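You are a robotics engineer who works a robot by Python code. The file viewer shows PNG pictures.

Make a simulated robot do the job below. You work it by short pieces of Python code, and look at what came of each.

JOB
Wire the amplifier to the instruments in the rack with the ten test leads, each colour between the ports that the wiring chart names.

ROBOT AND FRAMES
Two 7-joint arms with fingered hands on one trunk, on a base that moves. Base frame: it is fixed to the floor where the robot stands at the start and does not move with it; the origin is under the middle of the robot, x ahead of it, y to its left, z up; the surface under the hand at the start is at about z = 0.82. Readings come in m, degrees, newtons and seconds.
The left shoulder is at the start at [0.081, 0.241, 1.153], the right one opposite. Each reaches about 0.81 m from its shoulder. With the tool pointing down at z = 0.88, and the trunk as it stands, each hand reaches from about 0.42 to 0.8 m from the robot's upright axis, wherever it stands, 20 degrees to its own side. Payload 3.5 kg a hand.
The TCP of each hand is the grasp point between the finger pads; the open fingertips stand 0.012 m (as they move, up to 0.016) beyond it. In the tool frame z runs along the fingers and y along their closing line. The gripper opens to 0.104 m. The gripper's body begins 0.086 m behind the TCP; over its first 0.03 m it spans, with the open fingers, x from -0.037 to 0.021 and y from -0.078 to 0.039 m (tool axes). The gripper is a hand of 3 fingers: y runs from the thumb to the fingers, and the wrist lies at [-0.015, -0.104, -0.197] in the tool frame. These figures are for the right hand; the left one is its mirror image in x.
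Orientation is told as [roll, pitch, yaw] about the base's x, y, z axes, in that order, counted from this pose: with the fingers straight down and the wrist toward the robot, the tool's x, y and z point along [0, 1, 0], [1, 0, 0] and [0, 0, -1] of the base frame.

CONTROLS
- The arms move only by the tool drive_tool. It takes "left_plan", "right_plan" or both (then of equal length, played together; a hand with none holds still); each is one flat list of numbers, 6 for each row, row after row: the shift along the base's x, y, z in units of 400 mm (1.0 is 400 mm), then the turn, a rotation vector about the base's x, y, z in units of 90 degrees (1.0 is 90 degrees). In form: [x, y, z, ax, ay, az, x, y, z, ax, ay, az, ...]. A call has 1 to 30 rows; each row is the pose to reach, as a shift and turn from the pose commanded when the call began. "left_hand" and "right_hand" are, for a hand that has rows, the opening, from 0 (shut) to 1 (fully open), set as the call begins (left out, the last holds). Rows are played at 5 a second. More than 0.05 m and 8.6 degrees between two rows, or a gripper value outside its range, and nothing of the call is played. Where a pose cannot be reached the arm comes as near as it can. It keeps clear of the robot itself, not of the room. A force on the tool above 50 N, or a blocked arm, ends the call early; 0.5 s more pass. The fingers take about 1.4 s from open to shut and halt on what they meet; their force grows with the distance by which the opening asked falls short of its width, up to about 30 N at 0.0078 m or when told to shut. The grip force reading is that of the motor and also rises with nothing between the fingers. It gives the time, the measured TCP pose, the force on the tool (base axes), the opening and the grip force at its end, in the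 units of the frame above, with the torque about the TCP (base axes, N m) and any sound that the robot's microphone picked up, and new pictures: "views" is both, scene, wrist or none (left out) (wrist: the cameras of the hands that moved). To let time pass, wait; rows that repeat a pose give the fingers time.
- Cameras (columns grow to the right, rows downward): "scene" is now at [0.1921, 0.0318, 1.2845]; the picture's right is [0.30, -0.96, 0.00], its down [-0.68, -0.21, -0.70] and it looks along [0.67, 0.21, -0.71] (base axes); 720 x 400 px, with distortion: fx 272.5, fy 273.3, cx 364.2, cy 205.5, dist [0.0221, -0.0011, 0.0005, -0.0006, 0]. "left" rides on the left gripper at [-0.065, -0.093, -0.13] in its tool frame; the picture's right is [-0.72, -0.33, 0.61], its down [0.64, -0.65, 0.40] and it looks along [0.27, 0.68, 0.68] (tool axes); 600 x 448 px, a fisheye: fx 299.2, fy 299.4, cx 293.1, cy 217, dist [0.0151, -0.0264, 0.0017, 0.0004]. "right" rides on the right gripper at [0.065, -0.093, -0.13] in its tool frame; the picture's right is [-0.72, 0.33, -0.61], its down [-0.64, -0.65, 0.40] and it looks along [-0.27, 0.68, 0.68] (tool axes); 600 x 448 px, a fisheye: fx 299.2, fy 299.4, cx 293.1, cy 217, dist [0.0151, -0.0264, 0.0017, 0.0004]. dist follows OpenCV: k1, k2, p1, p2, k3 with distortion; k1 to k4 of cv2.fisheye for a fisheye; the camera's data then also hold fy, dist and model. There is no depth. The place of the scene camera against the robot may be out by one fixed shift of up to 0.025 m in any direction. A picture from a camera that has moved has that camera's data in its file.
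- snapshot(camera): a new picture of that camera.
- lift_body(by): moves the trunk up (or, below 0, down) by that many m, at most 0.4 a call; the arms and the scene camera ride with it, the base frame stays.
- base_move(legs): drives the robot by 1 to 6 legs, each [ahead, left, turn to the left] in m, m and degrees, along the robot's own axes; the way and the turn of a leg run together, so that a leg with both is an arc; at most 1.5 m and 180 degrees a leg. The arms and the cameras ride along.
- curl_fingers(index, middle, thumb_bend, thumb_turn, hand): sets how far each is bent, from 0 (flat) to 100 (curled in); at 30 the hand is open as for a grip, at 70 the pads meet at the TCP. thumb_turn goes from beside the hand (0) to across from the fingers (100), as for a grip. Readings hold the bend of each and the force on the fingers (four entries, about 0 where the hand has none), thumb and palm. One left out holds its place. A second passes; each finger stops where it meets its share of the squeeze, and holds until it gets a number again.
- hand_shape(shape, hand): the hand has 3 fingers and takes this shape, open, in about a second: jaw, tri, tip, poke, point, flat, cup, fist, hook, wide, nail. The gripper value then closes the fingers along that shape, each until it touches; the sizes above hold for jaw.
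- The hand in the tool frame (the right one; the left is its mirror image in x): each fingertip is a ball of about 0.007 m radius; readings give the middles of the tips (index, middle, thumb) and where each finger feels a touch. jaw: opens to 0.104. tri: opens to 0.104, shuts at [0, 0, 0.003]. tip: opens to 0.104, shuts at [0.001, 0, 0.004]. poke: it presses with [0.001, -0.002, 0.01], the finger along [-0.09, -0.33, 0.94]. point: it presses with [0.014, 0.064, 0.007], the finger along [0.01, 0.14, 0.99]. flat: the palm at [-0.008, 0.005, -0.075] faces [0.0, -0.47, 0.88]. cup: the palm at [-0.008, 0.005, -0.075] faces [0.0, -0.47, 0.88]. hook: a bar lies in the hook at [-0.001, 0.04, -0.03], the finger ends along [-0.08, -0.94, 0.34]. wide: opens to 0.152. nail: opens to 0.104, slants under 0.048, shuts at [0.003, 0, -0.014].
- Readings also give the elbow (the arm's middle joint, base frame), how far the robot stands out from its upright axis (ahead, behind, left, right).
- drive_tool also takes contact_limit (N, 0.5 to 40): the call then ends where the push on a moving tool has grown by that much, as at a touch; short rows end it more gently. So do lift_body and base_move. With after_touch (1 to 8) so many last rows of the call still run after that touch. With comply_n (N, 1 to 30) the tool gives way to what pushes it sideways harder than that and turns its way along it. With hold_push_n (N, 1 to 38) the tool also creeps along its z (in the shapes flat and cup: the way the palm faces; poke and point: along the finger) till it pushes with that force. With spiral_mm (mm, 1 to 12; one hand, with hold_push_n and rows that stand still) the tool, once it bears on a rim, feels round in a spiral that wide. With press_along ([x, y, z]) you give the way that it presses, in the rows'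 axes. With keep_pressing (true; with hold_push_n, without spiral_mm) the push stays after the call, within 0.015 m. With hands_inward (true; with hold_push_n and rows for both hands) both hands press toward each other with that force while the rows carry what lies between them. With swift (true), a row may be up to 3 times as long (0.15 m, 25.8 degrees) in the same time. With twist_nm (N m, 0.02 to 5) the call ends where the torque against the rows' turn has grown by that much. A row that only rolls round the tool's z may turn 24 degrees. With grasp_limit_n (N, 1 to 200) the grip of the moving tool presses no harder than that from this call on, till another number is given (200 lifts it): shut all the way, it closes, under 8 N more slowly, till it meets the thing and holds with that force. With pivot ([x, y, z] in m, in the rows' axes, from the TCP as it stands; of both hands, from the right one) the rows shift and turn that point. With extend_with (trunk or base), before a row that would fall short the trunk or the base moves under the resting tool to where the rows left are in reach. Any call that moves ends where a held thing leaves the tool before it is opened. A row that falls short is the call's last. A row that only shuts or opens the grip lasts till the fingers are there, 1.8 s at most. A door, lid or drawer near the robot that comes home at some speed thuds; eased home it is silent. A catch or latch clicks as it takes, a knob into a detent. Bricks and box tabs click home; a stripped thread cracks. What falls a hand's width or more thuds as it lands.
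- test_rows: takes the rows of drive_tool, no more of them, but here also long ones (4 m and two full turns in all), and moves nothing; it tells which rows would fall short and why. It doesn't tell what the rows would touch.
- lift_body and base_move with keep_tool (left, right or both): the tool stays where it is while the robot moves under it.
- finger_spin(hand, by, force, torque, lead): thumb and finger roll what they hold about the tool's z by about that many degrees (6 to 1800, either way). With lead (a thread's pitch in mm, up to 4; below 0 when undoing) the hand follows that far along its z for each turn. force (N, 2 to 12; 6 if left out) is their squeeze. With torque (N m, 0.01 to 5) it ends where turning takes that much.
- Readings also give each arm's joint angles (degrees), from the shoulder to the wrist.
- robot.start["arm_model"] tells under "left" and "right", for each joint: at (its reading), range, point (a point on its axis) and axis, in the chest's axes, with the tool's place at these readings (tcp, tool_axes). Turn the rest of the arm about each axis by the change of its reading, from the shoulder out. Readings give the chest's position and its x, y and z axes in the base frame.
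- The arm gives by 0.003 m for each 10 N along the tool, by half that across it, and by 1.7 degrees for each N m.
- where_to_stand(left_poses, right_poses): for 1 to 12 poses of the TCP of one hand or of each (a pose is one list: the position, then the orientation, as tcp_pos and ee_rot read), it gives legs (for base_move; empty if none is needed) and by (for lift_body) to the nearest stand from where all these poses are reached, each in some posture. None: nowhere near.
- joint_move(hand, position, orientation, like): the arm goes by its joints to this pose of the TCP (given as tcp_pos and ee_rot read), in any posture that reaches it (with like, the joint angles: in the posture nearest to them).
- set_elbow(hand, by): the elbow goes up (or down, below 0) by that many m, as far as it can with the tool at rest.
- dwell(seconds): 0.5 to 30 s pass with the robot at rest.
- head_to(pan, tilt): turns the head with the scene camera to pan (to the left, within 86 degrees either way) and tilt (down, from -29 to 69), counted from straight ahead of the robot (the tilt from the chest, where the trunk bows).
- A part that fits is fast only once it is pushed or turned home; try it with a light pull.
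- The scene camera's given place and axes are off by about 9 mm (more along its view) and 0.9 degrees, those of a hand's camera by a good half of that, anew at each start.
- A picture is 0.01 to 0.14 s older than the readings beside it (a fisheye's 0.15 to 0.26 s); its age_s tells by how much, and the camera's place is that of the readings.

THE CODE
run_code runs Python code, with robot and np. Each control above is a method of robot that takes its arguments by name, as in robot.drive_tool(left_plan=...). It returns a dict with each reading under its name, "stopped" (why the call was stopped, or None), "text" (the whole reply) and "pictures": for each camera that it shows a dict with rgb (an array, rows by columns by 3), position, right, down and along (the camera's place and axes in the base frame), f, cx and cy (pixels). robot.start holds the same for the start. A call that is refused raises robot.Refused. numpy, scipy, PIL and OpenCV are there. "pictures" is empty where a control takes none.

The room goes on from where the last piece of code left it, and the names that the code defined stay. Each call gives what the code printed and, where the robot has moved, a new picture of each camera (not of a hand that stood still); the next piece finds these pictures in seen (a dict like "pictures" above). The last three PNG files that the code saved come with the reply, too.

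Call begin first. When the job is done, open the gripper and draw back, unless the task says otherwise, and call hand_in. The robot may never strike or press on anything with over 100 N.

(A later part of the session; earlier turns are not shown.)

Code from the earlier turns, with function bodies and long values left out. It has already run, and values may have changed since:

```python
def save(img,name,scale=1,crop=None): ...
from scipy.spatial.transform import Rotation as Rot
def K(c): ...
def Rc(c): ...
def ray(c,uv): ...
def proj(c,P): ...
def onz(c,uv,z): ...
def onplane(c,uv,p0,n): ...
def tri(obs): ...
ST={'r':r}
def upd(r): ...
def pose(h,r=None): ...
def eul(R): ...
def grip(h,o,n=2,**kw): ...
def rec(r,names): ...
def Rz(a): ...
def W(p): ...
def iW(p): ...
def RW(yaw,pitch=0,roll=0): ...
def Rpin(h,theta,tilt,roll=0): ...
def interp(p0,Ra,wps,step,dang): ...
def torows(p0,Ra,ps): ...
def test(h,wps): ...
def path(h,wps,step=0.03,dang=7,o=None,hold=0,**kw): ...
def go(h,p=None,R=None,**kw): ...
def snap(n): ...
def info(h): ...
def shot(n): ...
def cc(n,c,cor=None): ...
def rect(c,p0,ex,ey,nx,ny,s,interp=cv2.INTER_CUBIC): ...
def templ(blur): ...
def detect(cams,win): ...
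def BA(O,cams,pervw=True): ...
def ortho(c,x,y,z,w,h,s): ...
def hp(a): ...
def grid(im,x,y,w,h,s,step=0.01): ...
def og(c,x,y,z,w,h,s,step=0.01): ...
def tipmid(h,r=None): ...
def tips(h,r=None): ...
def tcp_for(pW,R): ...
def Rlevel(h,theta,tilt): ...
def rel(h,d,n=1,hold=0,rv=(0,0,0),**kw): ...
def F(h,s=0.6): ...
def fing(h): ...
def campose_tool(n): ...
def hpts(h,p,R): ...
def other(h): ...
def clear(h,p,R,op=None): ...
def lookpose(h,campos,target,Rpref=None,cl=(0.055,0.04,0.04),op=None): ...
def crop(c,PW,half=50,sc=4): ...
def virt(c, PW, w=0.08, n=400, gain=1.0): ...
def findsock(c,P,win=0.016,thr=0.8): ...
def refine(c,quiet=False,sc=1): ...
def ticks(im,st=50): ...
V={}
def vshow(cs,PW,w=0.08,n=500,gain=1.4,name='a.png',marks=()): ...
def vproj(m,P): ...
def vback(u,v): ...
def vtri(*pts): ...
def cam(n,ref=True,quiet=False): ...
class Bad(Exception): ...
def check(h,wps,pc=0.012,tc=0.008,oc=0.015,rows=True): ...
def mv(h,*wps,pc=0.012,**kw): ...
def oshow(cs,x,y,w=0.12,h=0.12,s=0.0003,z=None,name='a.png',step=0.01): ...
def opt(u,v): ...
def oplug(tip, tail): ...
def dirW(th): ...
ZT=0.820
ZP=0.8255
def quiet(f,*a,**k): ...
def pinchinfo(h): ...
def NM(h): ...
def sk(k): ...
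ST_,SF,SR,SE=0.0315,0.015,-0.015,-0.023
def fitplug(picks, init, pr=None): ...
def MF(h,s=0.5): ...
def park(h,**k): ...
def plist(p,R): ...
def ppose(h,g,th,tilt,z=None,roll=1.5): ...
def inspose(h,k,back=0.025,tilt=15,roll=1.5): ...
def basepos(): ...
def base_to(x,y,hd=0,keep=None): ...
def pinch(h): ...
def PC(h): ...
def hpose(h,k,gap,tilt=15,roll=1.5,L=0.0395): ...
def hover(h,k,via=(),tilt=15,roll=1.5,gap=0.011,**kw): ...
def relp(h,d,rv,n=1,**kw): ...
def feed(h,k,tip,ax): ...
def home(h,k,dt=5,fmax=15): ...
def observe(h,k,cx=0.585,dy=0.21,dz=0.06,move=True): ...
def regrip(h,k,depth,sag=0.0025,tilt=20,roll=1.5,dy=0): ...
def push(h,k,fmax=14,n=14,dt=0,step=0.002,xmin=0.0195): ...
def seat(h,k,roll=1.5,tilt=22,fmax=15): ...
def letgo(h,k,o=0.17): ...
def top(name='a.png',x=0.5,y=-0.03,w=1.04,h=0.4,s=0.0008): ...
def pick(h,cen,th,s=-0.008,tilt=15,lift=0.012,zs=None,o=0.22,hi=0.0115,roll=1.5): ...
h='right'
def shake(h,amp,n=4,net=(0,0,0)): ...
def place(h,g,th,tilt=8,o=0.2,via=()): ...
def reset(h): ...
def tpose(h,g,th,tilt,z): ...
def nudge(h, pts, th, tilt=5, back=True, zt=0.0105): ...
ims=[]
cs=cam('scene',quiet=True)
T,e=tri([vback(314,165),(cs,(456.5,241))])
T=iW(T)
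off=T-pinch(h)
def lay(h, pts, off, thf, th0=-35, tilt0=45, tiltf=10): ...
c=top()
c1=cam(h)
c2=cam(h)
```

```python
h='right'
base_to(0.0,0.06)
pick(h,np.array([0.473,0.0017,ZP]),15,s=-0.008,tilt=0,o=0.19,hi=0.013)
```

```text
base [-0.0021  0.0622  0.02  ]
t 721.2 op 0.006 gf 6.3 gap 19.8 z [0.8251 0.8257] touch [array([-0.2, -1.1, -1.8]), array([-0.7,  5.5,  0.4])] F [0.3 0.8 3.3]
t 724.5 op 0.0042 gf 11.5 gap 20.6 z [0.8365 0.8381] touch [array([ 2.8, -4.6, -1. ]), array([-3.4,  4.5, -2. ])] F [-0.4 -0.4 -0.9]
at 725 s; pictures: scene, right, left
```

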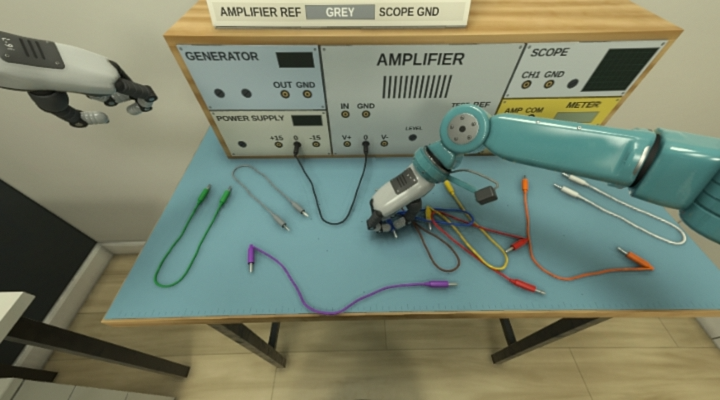

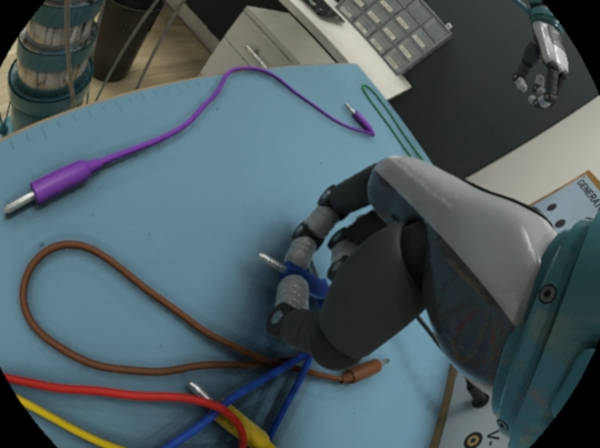

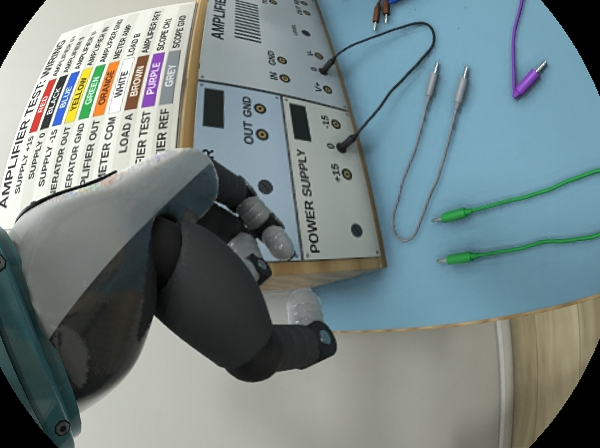

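```python
mv(h,ppose(h,[0.49,0.0,0.88],-30,-5),ppose(h,[0.535,-0.04,0.94],-70,-15),ppose(h,[0.54,-0.13,1.01],-80,-25),step=0.01,dang=4);pinchinfo(h)
p,Rl=lookpose('left',[0.44,0.26,1.05],[0.48,-0.1,0.87],cl=(0.06,0.05,0.09));mv('left',(p,Rl))
def lv(P,w=0.28): 
    c=cam('left',quiet=True);im,V[0]=virt(c,P,w,500);V['n']=500;return im
ims=[lv([0.48,-0.1,0.87])]
for q in ([0.52,-0.2,1.08],[0.5,-0.2,1.16]):
    mv(h,ppose(h,q,-80,-30),step=0.008,dang=3);ims.append(lv([0.48,-0.1,0.87]))
pinchinfo(h);save(np.hstack(ims),'a.png')
```

```text
t 733.2 op 0.0037 gf 12.1 gap 20.1 z [1.0099 1.0111] touch [array([-4.5, -2. , -0.3]), array([ 5. ,  1.2, -1.8])] F [ 0.3  0.3 -0.5]
look left tcp [0.5434 0.1728 0.9535] [ 12. -10. -80.] clear [0.0981 0.1137 0.227 ] (360, 90)
t 743.6 op 0.0037 gf 11.8 gap 20.1 z [1.1577 1.1587] touch [array([-5.4, -1.2, -1.5]), array([ 4.6,  1.1, -1.1])] F [-0.  -0.3  0. ]
at 744 s; pictures: scene, right, left, a.png
```

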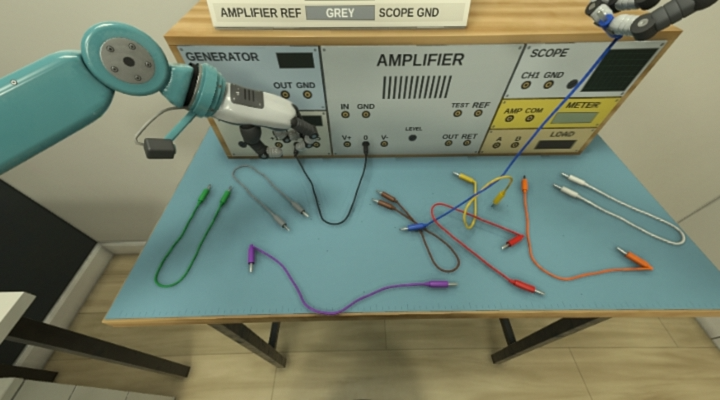

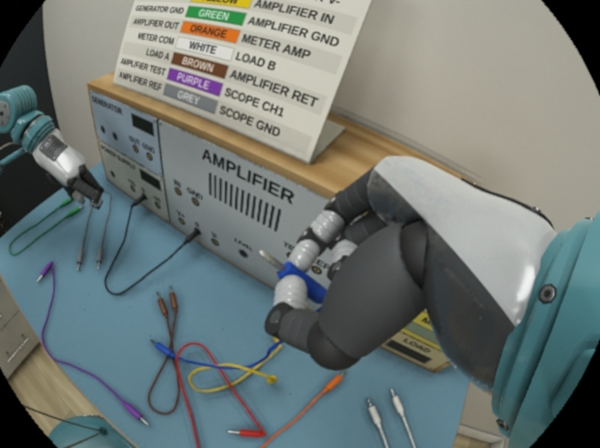

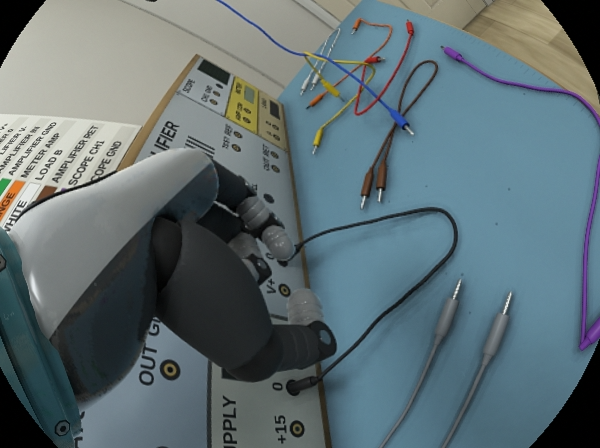

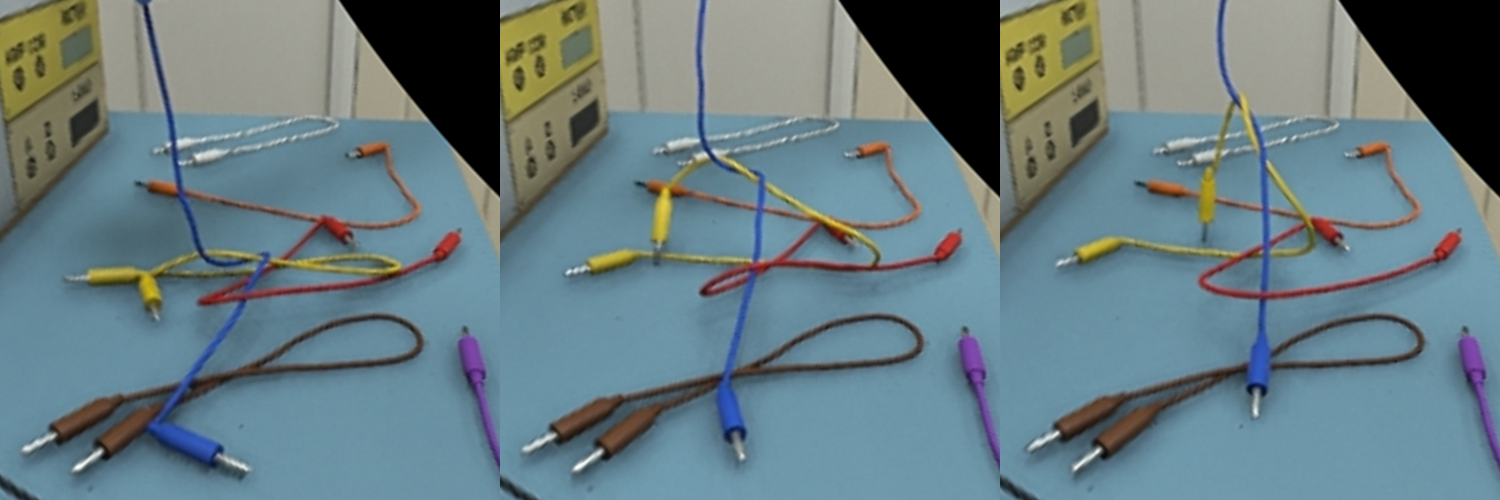

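```python
ims=[]
for q in ([0.49,-0.1,1.22],[0.49,-0.08,1.26],[0.48,-0.04,1.30]):
    mv(h,ppose(h,q,-80,-35),step=0.008,dang=3);ims.append(lv([0.48,-0.1,0.88]))
pinchinfo(h);save(np.hstack(ims),'a.png')
```

```text
t 757.2 op 0.0037 gf 11.5 gap 18.9 z [1.2999 1.2997] touch [array([-5. , -0.4, -2.9]), array([ 4.5,  1.4, -2.4])] F [ 0.2  1.1 -1.4]
at 757 s; pictures: scene, right, a.png
```

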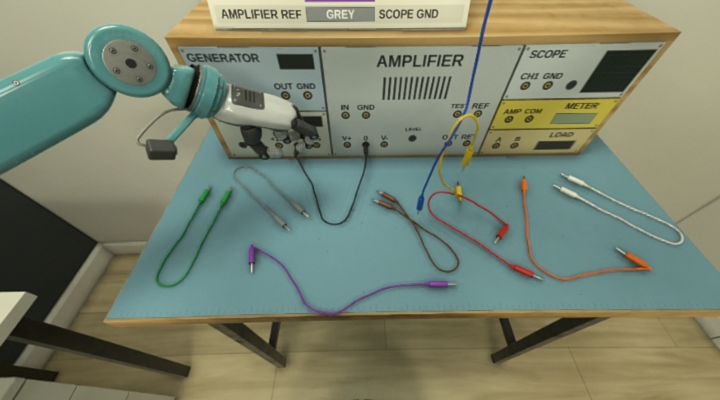

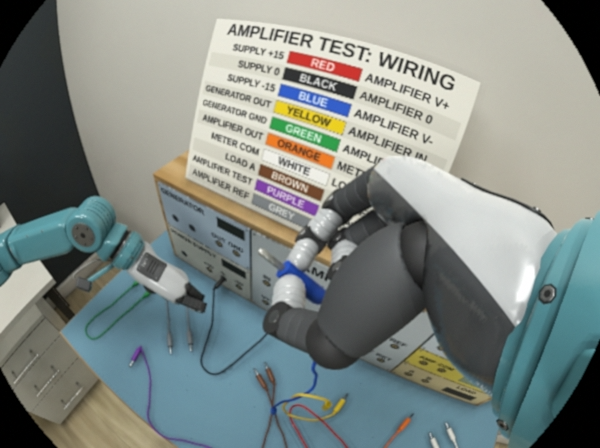

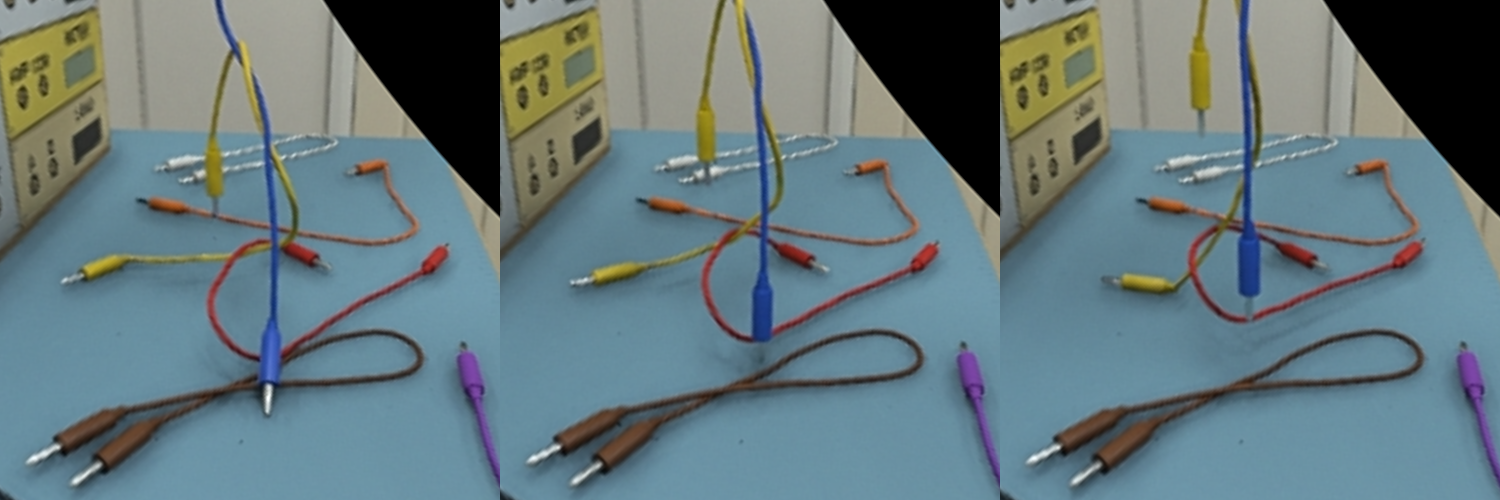

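```python
c1=cam('left',quiet=True);c2=cam('scene',quiet=True)
vshow([c1,c2],[0.5,-0.09,0.95],0.3,600,gain=1.1)
```

```text
at 763 s; pictures: scene, a.png
```

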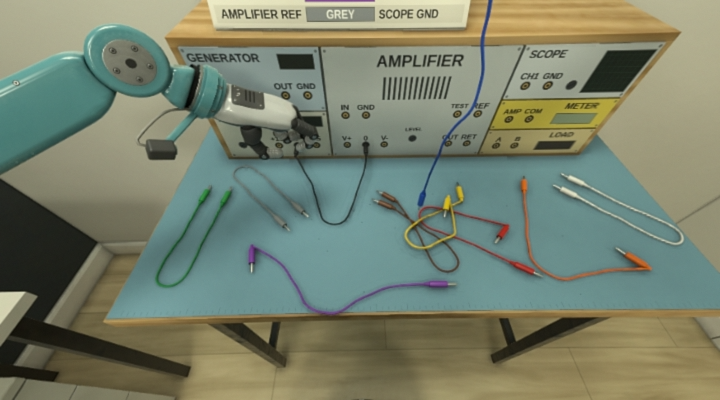

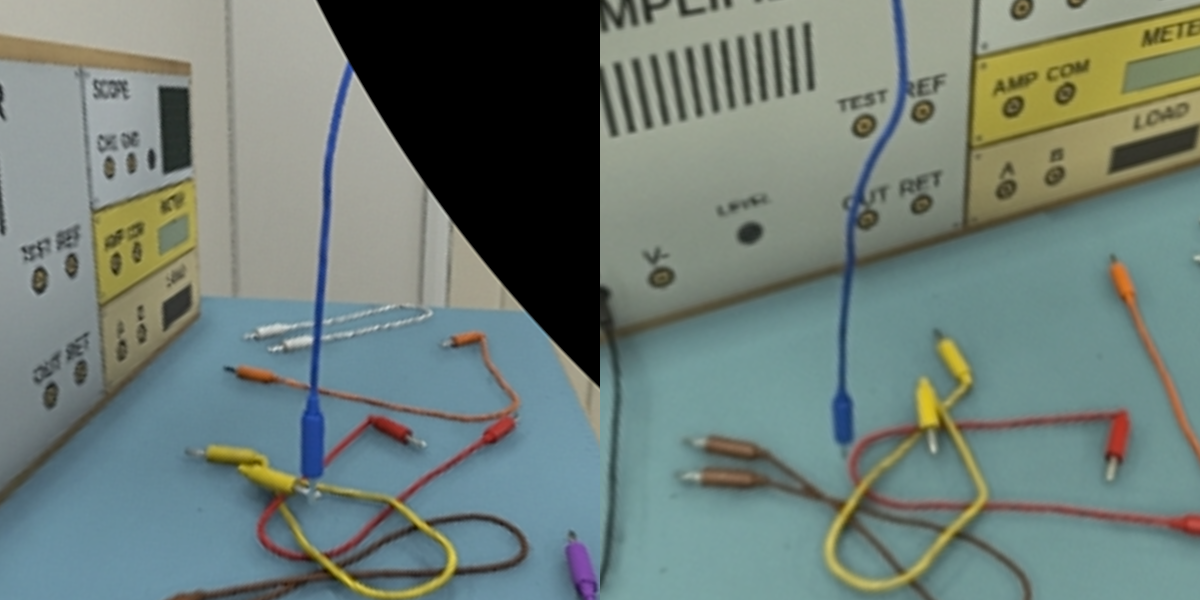

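```python
T=vtri((312,500),(845,457));off=T-pinch(h);print(off)
park('left');base_to(-0.06,0.16)
print(check(h,[ppose(h,[0.43,0.05,1.3],-85,-35),ppose(h,[0.58,0.125,0.85],-115,-5)]))
lay(h,[(0.42,0.03),(0.385,0.11),(0.42,0.17),(0.51,0.12),(0.585,0.12)],off,-115,th0=-80,tilt0=-35,tiltf=-3)
park('right');c=top()
```

```text
tri [ 0.4868 -0.0513  0.8612] [array([ 0.3, -0. ]), array([ 0.1, -0.2])]
[ 0.0061 -0.0124 -0.438 ]
base [-0.0597  0.157  -0.28  ]
True
t 785.0 op 0.0039 gf 12.2 gap 19.4 z [0.8859 0.8857] touch [array([-4.5, -0.7, -3.6]), array([ 5. , -2.3, -2.5])] F [0.  0.9 0.6]
t 789.4 op 0.0039 gf 11.8 gap 18.5 z [0.8296 0.8289] touch [array([-3.8,  2.2, -4.4]), array([ 4.1, -0.6, -2.7])] F [-0.1 -0.2 -0.1]
at 797 s; pictures: scene, right, left, a.png
```

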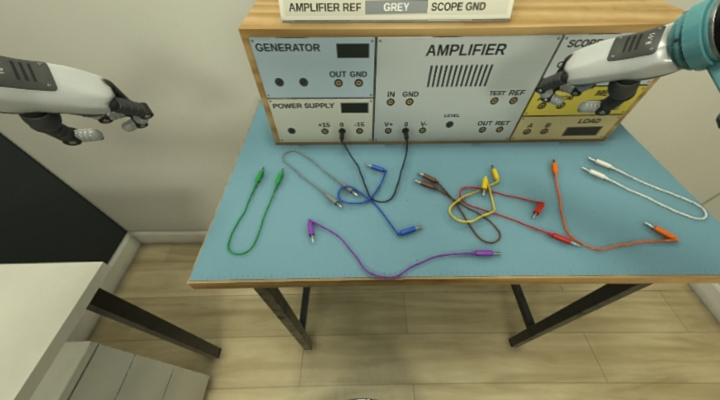

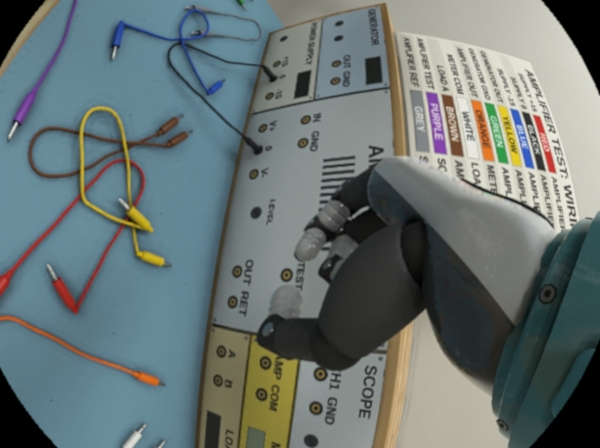

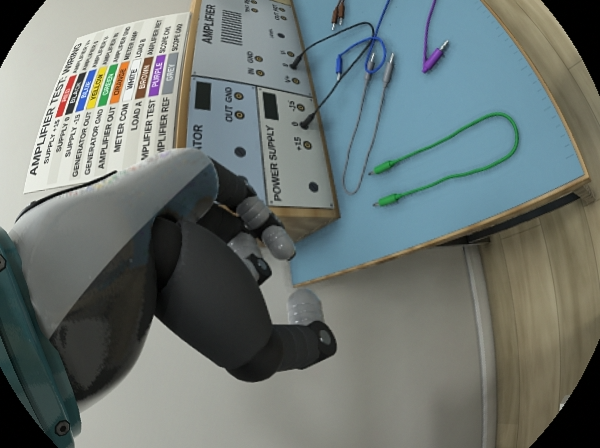

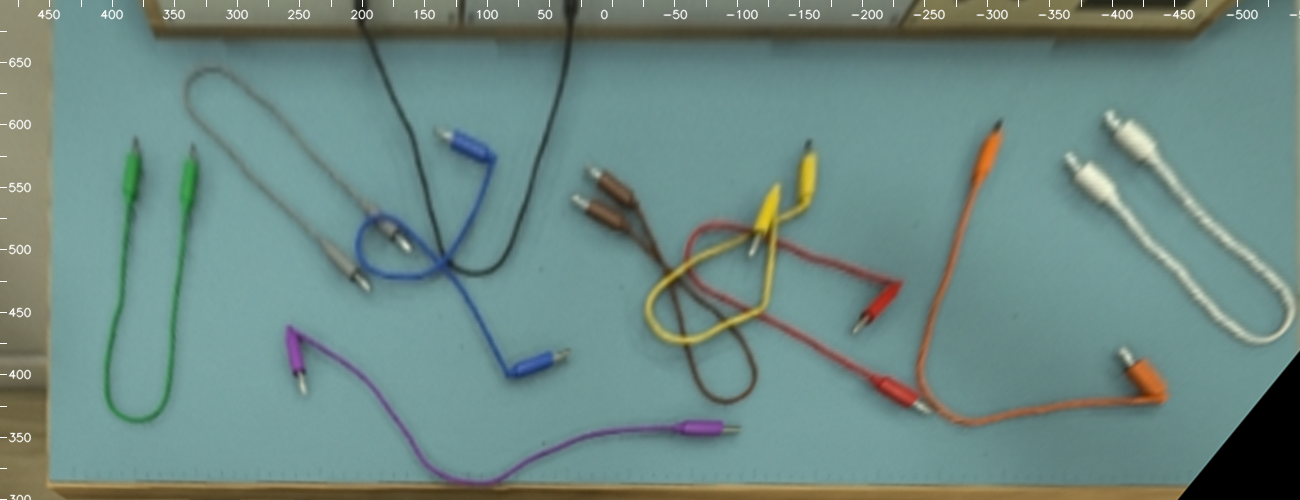

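```python
_path=path
def path(h,wps,step=0.03,dang=7,o=None,hold=0,**kw):
    p0,Ra=pose(h); ps=interp(p0,Ra,wps,step,dang); ps+= [ps[-1]]*hold
    while ps:
        ch,ps=ps[:30],ps[30:]
        a={h+'_plan':torows(p0,Ra,ch)}
        if o is not None: a[h+'_hand']=o
        r=upd(robot.drive_tool(**a,**kw))
        if r['stopped']: return r
        p0,Ra=ch[-1]
    p,R=pose(h); e=np.linalg.norm(p-p0); ea=np.degrees(np.linalg.norm(Rot.from_matrix(R@Ra.T).as_rotvec()))
    if (e>0.005 or ea>2) and 'hold_push_n' not in kw: print('OFF',h,round(e,4),round(ea,1))
    return r
def look(h,x,y,th,tilt=12,z=0.895,back=0.0,w=0.12,**kw):
    g=np.array([x,y,0])+dirW(th)*back
    p=pinch(h)
    wp=[ppose(h,g,th,tilt,z+0.05)] if np.linalg.norm(p[:2]-g[:2])>0.06 else []
    mv(h,*wp,ppose(h,g,th,tilt,z),**kw);c=cam(h,quiet=True);oshow([c],x,y,w,w,w/400);return c
base_to(0.04,0.15);reset('left')
h='left';look(h,0.583,0.117,63);info(h)
```

```text
base [0.0428 0.1537 0.22  ]
left W [0.5394 0.4875 1.0321] eul [ 30.2   0.1 -59.6] F [ 0.1  0.3 -0.7] op 0.0222 gf 0.0 q [73.9, 80.7, -55.5, 122.1, 79.6, -55.7, -27.1]
left W [0.5874 0.1218 0.8805] eul [ 11.9  -1.4 -27.1] F [ 0.4 -0.6  0.1] op 0.0222 gf 0.0 q [70.2, 7.8, -73.5, 90.0, 25.9, -81.6, 43.2]
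at 803 s; pictures: scene, right, left, a.png
```

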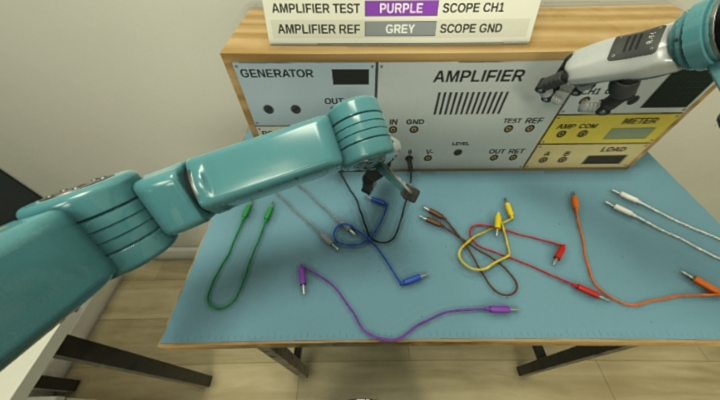

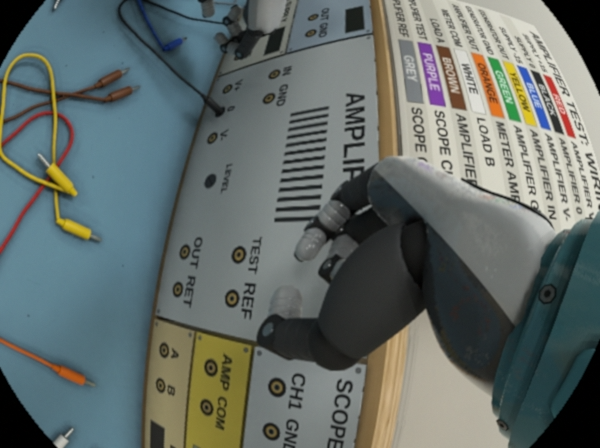

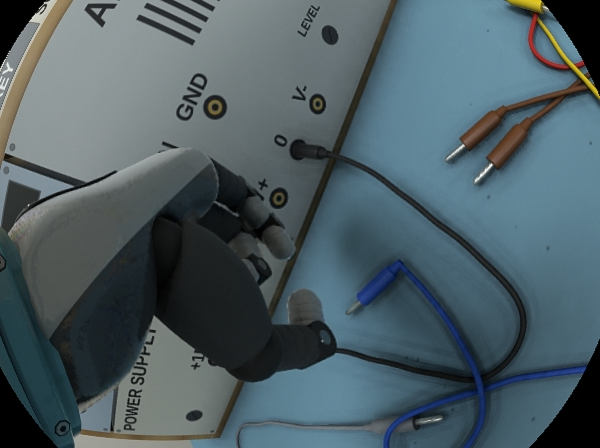

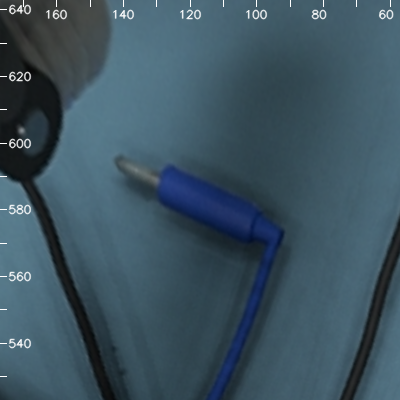

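```python
def hpose(h,k,gap,tilt=13,roll=1.5,L=0.0365):
    R=Rpin(h,0,tilt,roll);ax=-R[:,0]*(1 if h=='right' else -1)
    ax=ax*np.cos(np.radians(7))+R[:,2]*np.sin(np.radians(7))
    return W(sk(k)-[gap,0,0])-ax*L-R@(PC(h)+[0,-0.001,0]),R
def observe(h,k,cx=0.585,dy=0.235,dz=0.07,move=True):
    o=other(h);S=sk(k);sg=1 if o=='left' else -1
    if move:
        p,Rl=lookpose(o,[cx,S[1]+sg*dy,S[2]+dz],S-[0.02,0,0],cl=(0.035,0.04,0.05))
        mv(o,(p,Rl))
    c1=cam(o,quiet=True);c2=cam(h,quiet=True);pinchinfo(h);print('pinch',np.round((pinch(h)-S)*1000,1))
    vshow([c1,c2],S-[0.031,0,0.003],0.085,600,marks=[S])
def hover(h,k,via=(),tilt=13,roll=1.5,gap=0.008,**kw):
    mv(h,*via,hpose(h,k,0.045,tilt,roll),step=0.012,dang=4,pc=0)
    go(h,*hpose(h,k,gap,tilt,roll),step=0.005,contact_limit=4);info(h)
    observe(h,k,**kw)
cen,th=oplug((115,160),(278,234))
pick(h,cen,th,s=-0.005,tilt=11)
hover(h,'pM',via=[ppose(h,[0.575,0.125,0.875],30,12)],roll=-17)
```

```text
plug [0.5823 0.1147 0.8255] 65.6 len 0.0537
t 810.4 op 0.0055 gf 6.0 gap 21.6 z [0.8286 0.8283] touch [array([-3.3,  3.3, -4.7]), array([ 5.5, -2.6, -1.4])] F [ 0.6 -0.5  3.6]
t 813.4 op 0.0051 gf 6.1 gap 19.6 z [0.8381 0.8403] touch [array([-3.4,  3.1, -1.7]), array([ 4.6, -1.9, -3.2])] F [ 0.9 -0.3  0.2]
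left W [0.6319 0.156  0.8508] eul [ 13.4  17.7 -90. ] F [ 0.2 -0.7 -1.1] op 0.0048 gf 5.5 q [81.3, 5.2, -79.7, 57.7, 75.2, -65.5, -46.3]
look right tcp [0.6175 0.0717 1.017 ] [-97.  -0. 132.] clear [0.0246 0.0795 0.0236] (106, 130)
t 824.6 op 0.0047 gf 5.1 gap 20.5 z [0.8591 0.868 ] touch [array([ 4.1,  4.9, -0. ]), array([ 0.5, -3.7, -4.8])] F [-0.2 -0.7  0. ]
pinch [-46.   -2.5   0.4]
at 825 s; pictures: scene, right, left, a.png
```

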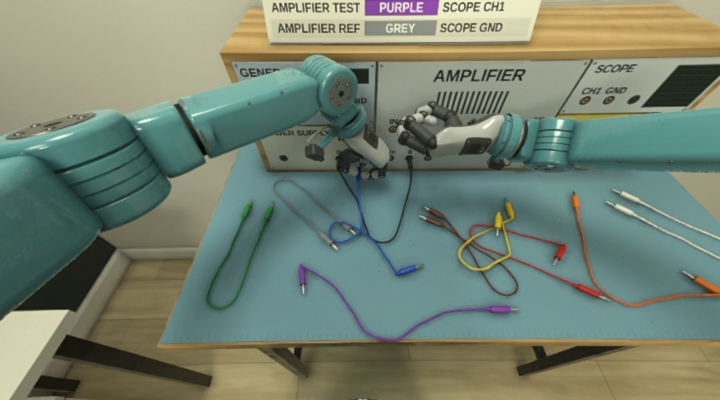

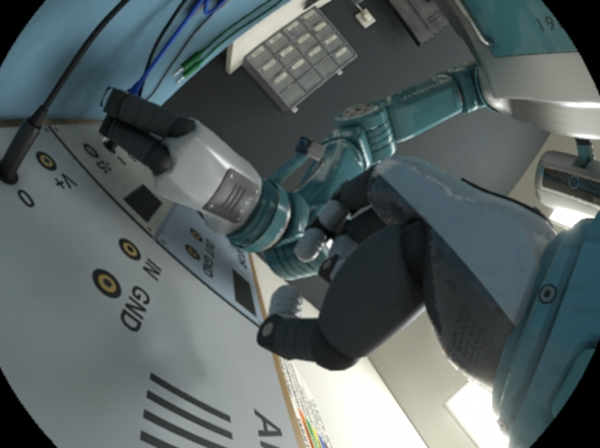

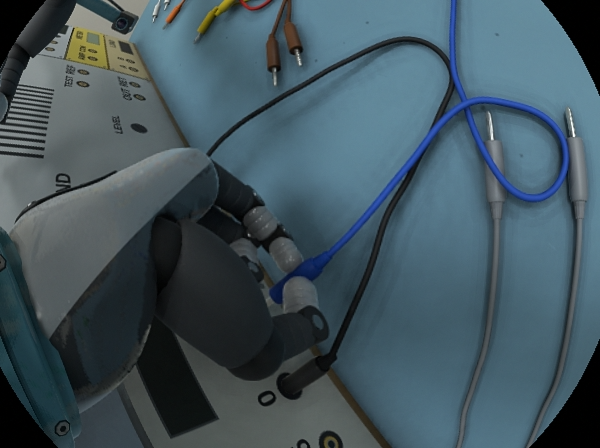

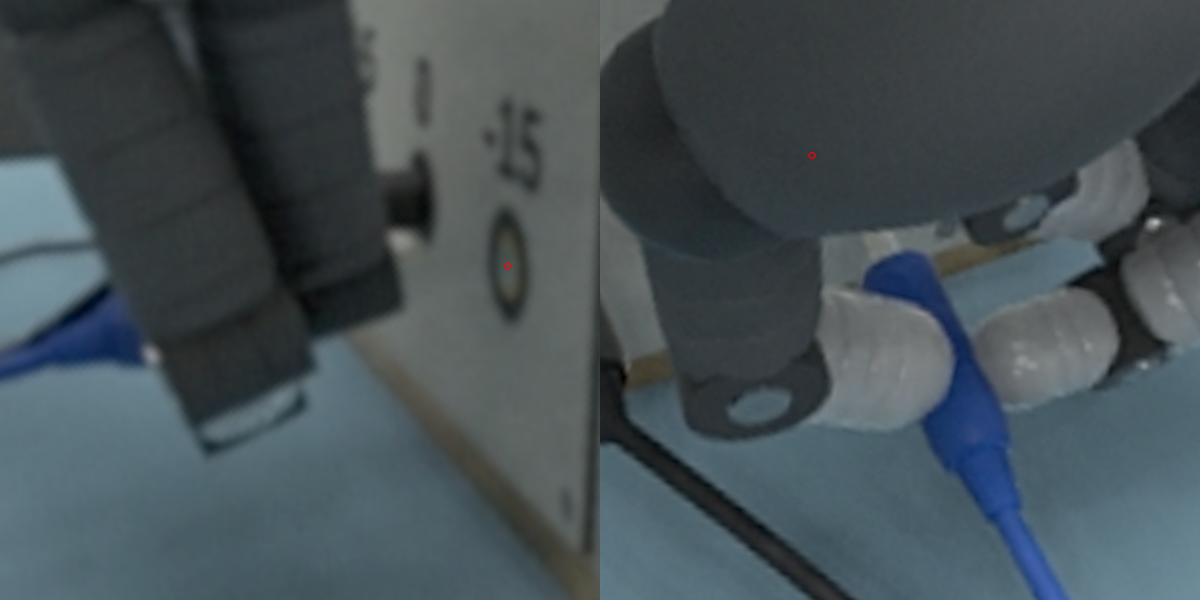

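```python
tip,ax=fitplug([(422,243,ST_),(42,353,SE),(1003,515,SE),(902,275,SF),(882,243,None)],sk('pM')-[0.011,0,0]);print(sk('pM')-tip,tip-pinch(h))
```

```text
tip [0.6578 0.1535 0.868 ] yaw -4.5 pitch 14.1 res [-0.1  0.   0.4 -0.  -0.4  0.1  0.1 -0.4  0.4]
[ 0.0137  0.0018 -0.0046] [0.0323 0.0007 0.0042]
at 825 s; pictures: none, as the robot has not moved
```

```python
def feed(h,k,tip,ax):
    S=sk(k);d=S-tip;pit=np.arcsin(ax[2]);d[2]-=0.0015*np.tan(pit);print('offset mm',np.round(d*1000,1))
    yaw=np.degrees(np.arctan2(ax[1],ax[0]));ST['L']=(tip-pinch(h))@ax;ST['pit']=pit
    if abs(yaw)>3:
        rel(h,[0,0,0],rv=[0,0,-yaw],n=2,pivot=[float(x) for x in W(tip)-pose(h)[0]])
    rel(h,[d[0]-0.003,d[1],d[2]],n=3);f0=MF(h);dep=-0.003
    for i in range(6):
        rel(h,[0.0015,0,0]);dep+=0.0015;f=MF(h)-f0
        print('dep',round(dep*1000,1),np.round(f,1),end='; ')
        if f[0]<-1.5: break
    print();ST['dep']=dep;ST['f0']=f0
    if dep<0.0035: rel(h,[-0.005,0,0]);raise Bad('on the rim')
def tiltnow(h):
    z=iW(pose(h)[1][:,2]);return np.degrees(np.arcsin(z[0]))
def level(h,k,tilt=16):
    dz=ST['L']*np.sin(ST['pit'])*0.9;dt=max(0,tilt-tiltnow(h));n=max(2,int(dz/0.001))
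    relp(h,[0,0,dz],[0,-dt,0],n=n);f=MF(h)-ST['f0'];print('level',round(dz*1000,1),np.round(f,1),np.round((pinch(h)-sk(k))*1000,1))
def start(h,k,tip,ax,tilt=16):
    feed(h,k,tip,ax);level(h,k,tilt);grip(h,0,n=4,grasp_limit_n=30)
    push(h,k,fmax=9,n=6,step=0.0017,xmin=max(0.0235,ST['L']-0.0095))
start(h,'pM',tip,ax);observe(h,'pM',move=False)
```

```text
offset mm [13.7  1.8 -5. ]
dep -1.5 [ 0.  -0.4 -0.3]; dep 0.0 [0.2 0.2 0.2]; dep 1.5 [-0.  -0.1 -0.3]; dep 3.0 [-2.1 -0.5 -0.5]; 
Traceback (most recent call last):
  File "code78", line 22, in <module>
    start(h,'pM',tip,ax);observe(h,'pM',move=False)
    ~~~~~^^^^^^^^^^^^^^^
  File "code78", line 20, in start
    feed(h,k,tip,ax);level(h,k,tilt);grip(h,0,n=4,grasp_limit_n=30)
    ~~~~^^^^^^^^^^^^
  File "code78", line 13, in feed
    if dep<0.0035: rel(h,[-0.005,0,0]);raise Bad('on the rim')
                                       ^^^^^^^^^^^^^^^^^^^^^^^
Bad: on the rim
at 833 s; pictures: scene, left
```

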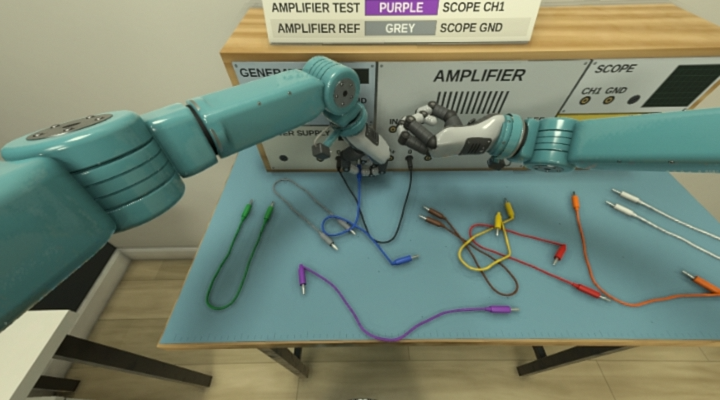

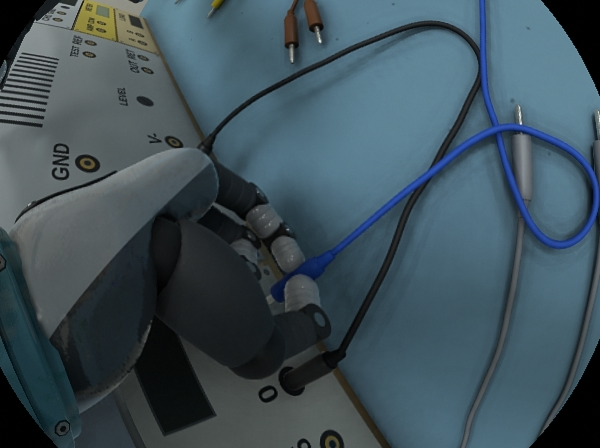

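```python
observe(h,'pM',move=False)
```

```text
t 834.2 op 0.0036 gf 5.7 gap 20.3 z [0.8534 0.861 ] touch [array([ 2.5,  6. , -0.4]), array([ 3. , -2.8, -4.4])] F [0.4 1.  0.3]
pinch [-35.   -5.2  -5.6]
at 834 s; pictures: scene, a.png
```

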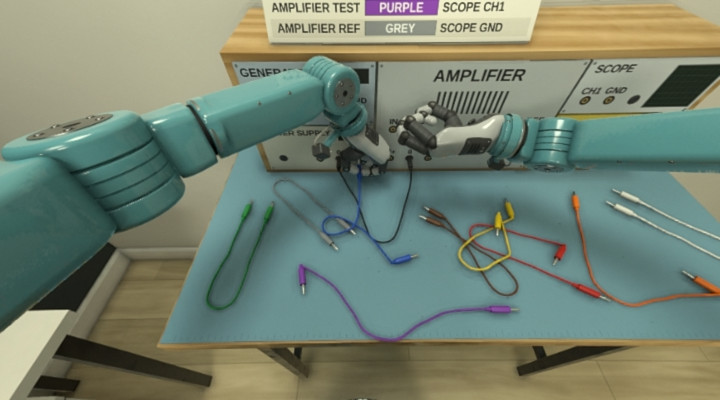

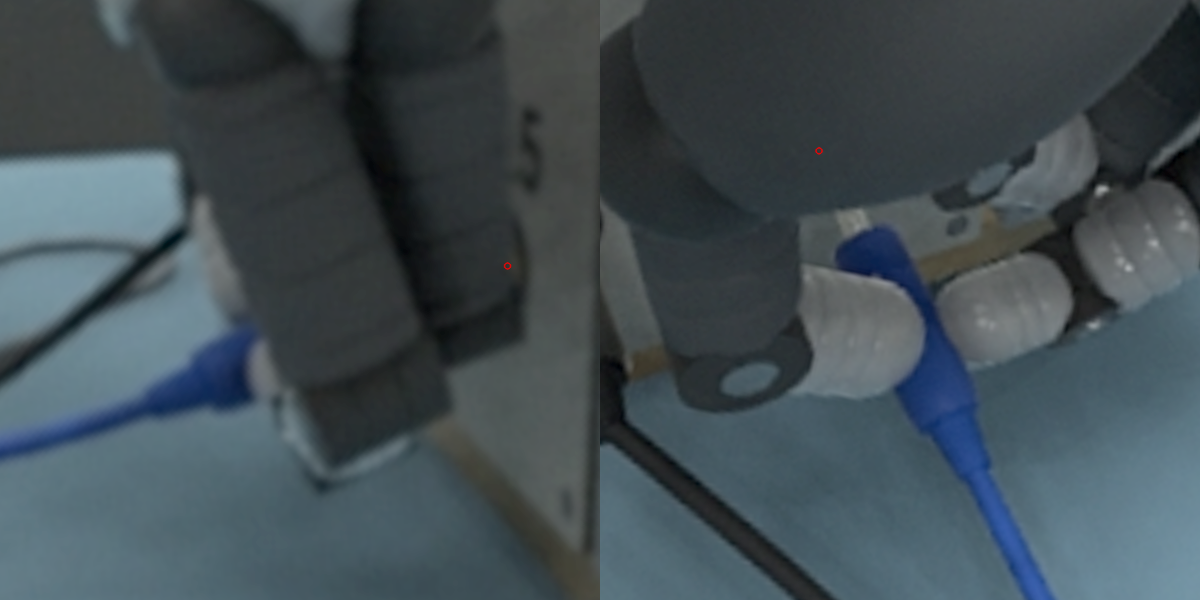

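```python
cA=V[0][0]
rel('right',[-0.02,-0.06,0.01],n=3)
p,Rl=lookpose('right',[0.6,-0.01,1.04],sk('pM')-[0.02,0,0],cl=(0.035,0.06,0.04))
print(check('right',[(p,Rl)]))
mv('right',(p,Rl));c1=cam('right');c2=cam('left');vshow([c1,cA,c2],sk('pM')-[0.031,0,0.003],0.085,500,marks=[sk('pM')])
```

```text
look right tcp [0.599  0.1391 0.9464] [-37.  19. 155.] clear [ 0.0197  0.1041 -0.0292] (186, 300)
clearance right [ 0.0197  0.1023 -0.0292]
False
clearance right [ 0.0197  0.1023 -0.0292]
Traceback (most recent call last):
  File "code80", line 6, in <module>
    mv('right',(p,Rl));c1=cam('right');c2=cam('left');vshow([c1,cA,c2],sk('pM')-[0.031,0,0.003],0.085,500,marks=[sk('pM')])
    ~~^^^^^^^^^^^^^^^^
  File "code21", line 17, in mv
    if not check(h,wps,pc): raise Bad('not moved')
                            ^^^^^^^^^^^^^^^^^^^^^^
Bad: not moved
at 835 s; pictures: scene, right
```

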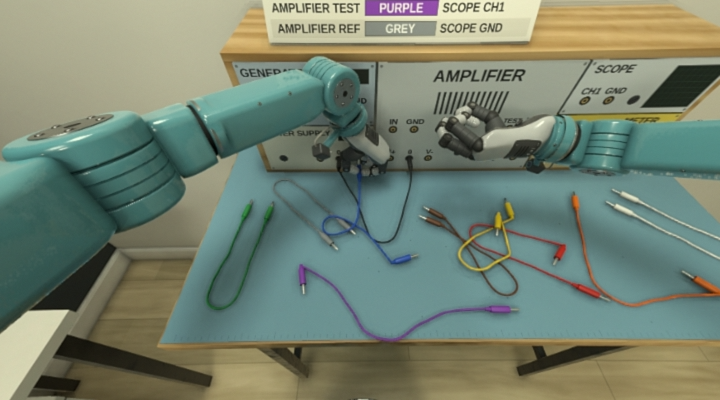

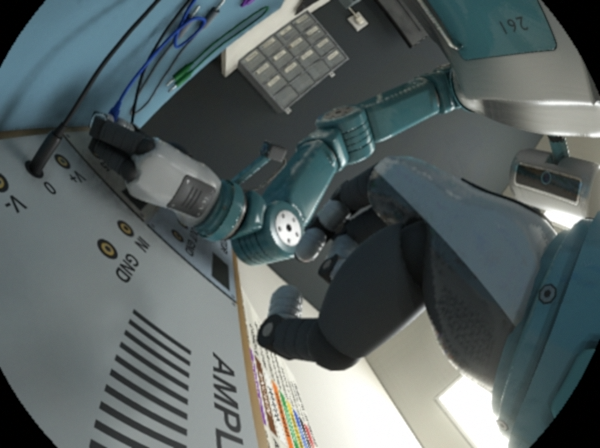

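```python
tip,ax=fitplug([(148,402,SE),(203,383,SR),(974,472,SE),(947,415,SR),(871,250,SF),(851,218,None)],sk('pM')-[0.002,0,0]);print(sk('pM')-tip,tip-pinch(h))
rel('right',[0.02,0.06,-0.03],n=3)
f0=MF(h);ST['f0']=f0
for i in range(5):
    rel(h,[0.0012,0,0]);f=MF(h)-f0;print(np.round(f,1),np.round((pinch(h)-sk('pM'))*1000,1))
    if f[0]<-1.5:break
ST['L']=0.033;ST['pit']=np.radians(15);level(h,'pM',16)
observe(h,'pM',move=False)
```

```text
tip [0.6712 0.1541 0.8603] yaw -0.0 pitch 13.7 res [-0.  -0.1 -0.1  0.1  0.2  0.  -0.2  0.   0.2 -0.4  0.3]
[0.0003 0.0012 0.0031] [0.0347 0.0038 0.0027]
[-0.   0.1 -0.2] [-32.   -3.5  -5.1]
[-0.1  0.2 -0.4] [-31.2  -3.   -4.8]
[ 0.2  0.8 -0.6] [-30.6  -3.4  -4.7]
[-0.6  0.4 -0.4] [-30.1  -4.2  -4.6]
[-2.3  0.5 -0.4] [-28.2  -3.6  -4.6]
level 7.7 [-1.7  0.1 -2.3] [-27.4  -3.5   3.4]
t 845.3 op 0.0036 gf 12.1 gap 20.2 z [0.8623 0.8703] touch [array([ 3.6,  6.2, -1.3]), array([ 2.6, -3.2, -6. ])] F [-2.5 -0.6 -1.5]
pinch [-27.4  -3.5   3.4]
at 845 s; pictures: scene, right, left, a.png
```

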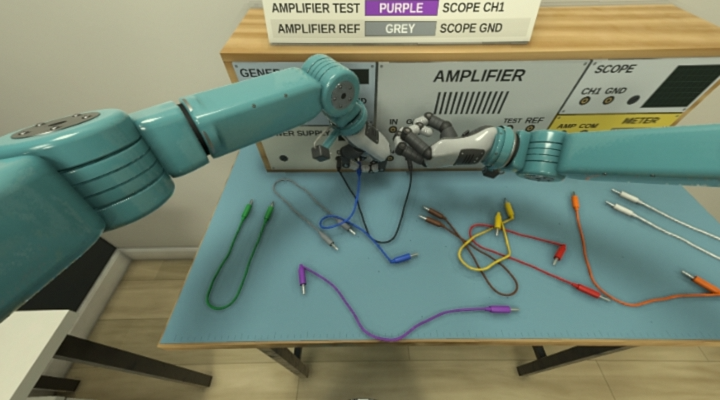

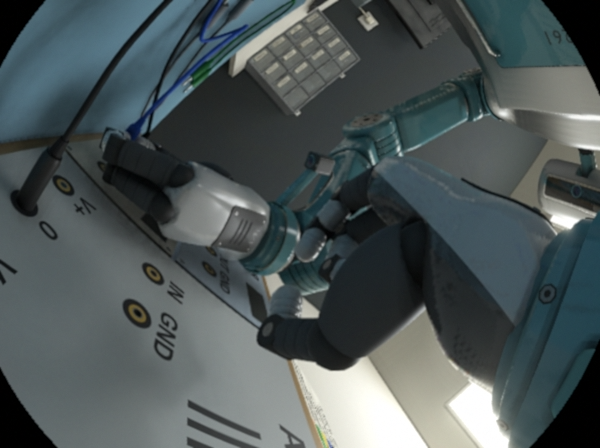

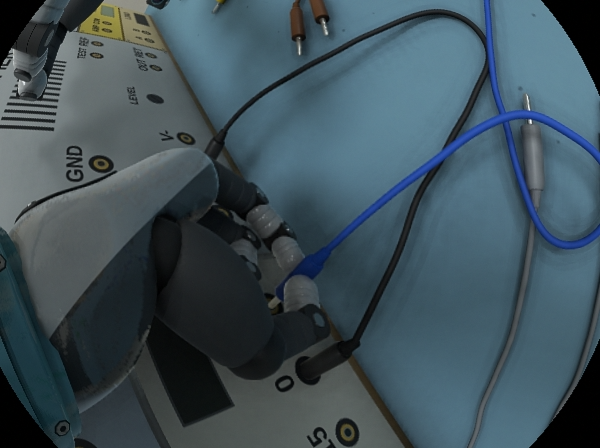

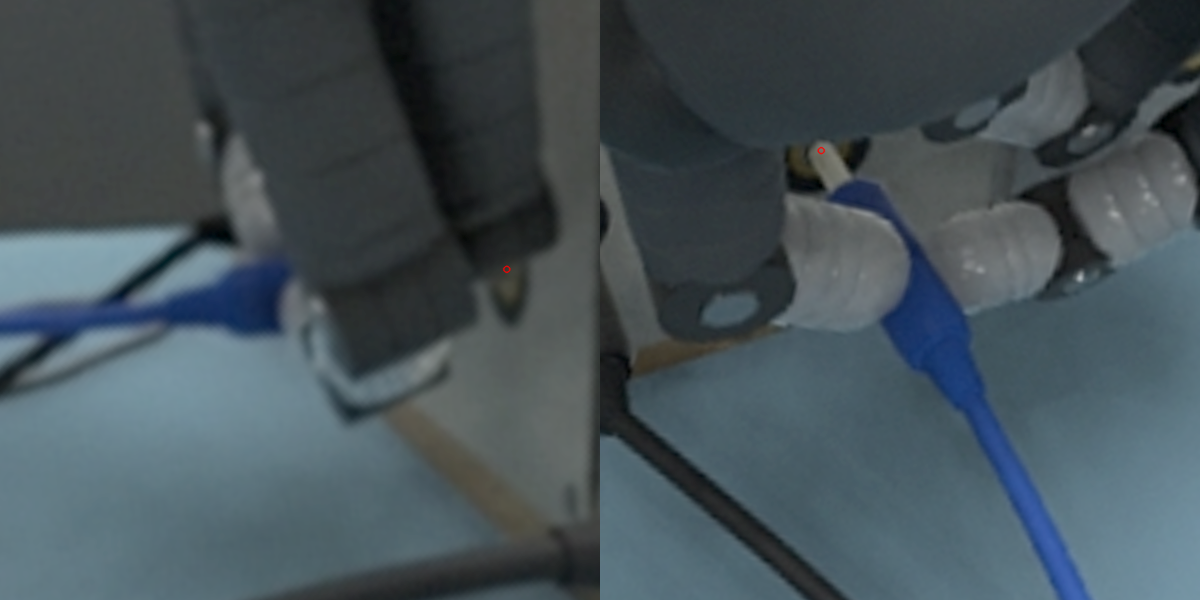

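```python
tip,ax=fitplug([(162,308,SE),(968,402,SE),(828,165,None),(507,270,None)],sk('pM')+[0.004,0,0]);ST['L']=(tip-pinch(h))@ax;print(ST['L'])
def rollnow(h):
    y=iW(pose(h)[1][:,1]);return np.degrees(np.arcsin(y[2]))
def finish(h,k,tilt=21,roll=None,o=0.17):
    S=sk(k);depth=ST['L']+(pinch(h)-S)[0]-0.001;roll=rollnow(h) if roll is None else roll;print('depth',round(depth*1000,1),'roll',round(roll,1))
    if depth<0.0065: raise Bad('too shallow to let go')
    f=MF(h)-ST['f0'];rel(h,[min(f[0]*0.0003,0),0,0]);grip(h,o,n=3);upd(robot.dwell(seconds=0.6))
    R=Rpin(h,0,tilt,roll);g=S+[depth-0.0465+0.001,0,-0.001]
    go(h,W(g)-R@(NM(h)+[0,-0.001,0.003]),R,step=0.003,dang=2);ST['f0']=MF(h);grip(h,0,n=6,grasp_limit_n=30);pinchinfo(h)
    push(h,k,fmax=15,xmin=0.0205)
grip(h,0,n=4,grasp_limit_n=30);push(h,'pM',fmax=9,n=6,step=0.0017,xmin=0.0228)
finish(h,'pM');observe(h,'pM',move=False)
```

```text
tip [0.675  0.1555 0.8634] yaw 1.4 pitch 3.1 res [-0.  0.  0.  0.  0.  0.]
0.030800885061672955
x-29.1 y-3.6 z1.6 F-5.2,-0.5,-2.1 T0.03 | x-27.0 y-2.9 z0.7 F-5.2,-0.1,-1.9 T0.04 | x-26.1 y-5.2 z1.2 F-7.6,-0.3,-2.0 T0.06 | x-24.9 y-3.9 z-1.4 F-9.7,-0.9,-0.6 T0.06 | 
t 850.9 op 0.0021 gf 29.7 gap 18.9 z [0.8589 0.8645] touch [array([ 3.6,  5.9, -2.2]), array([ 3.2, -2.7, -4.8])] F [-11.1  -0.9  -0.6]
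depth 4.9 roll -17.2
Traceback (most recent call last):
  File "code82", line 13, in <module>
    finish(h,'pM');observe(h,'pM',move=False)
    ~~~~~~^^^^^^^^
  File "code82", line 7, in finish
    if depth<0.0065: raise Bad('too shallow to let go')
                     ^^^^^^^^^^^^^^^^^^^^^^^^^^^^^^^^^^
Bad: too shallow to let go
at 851 s; pictures: scene, left
```

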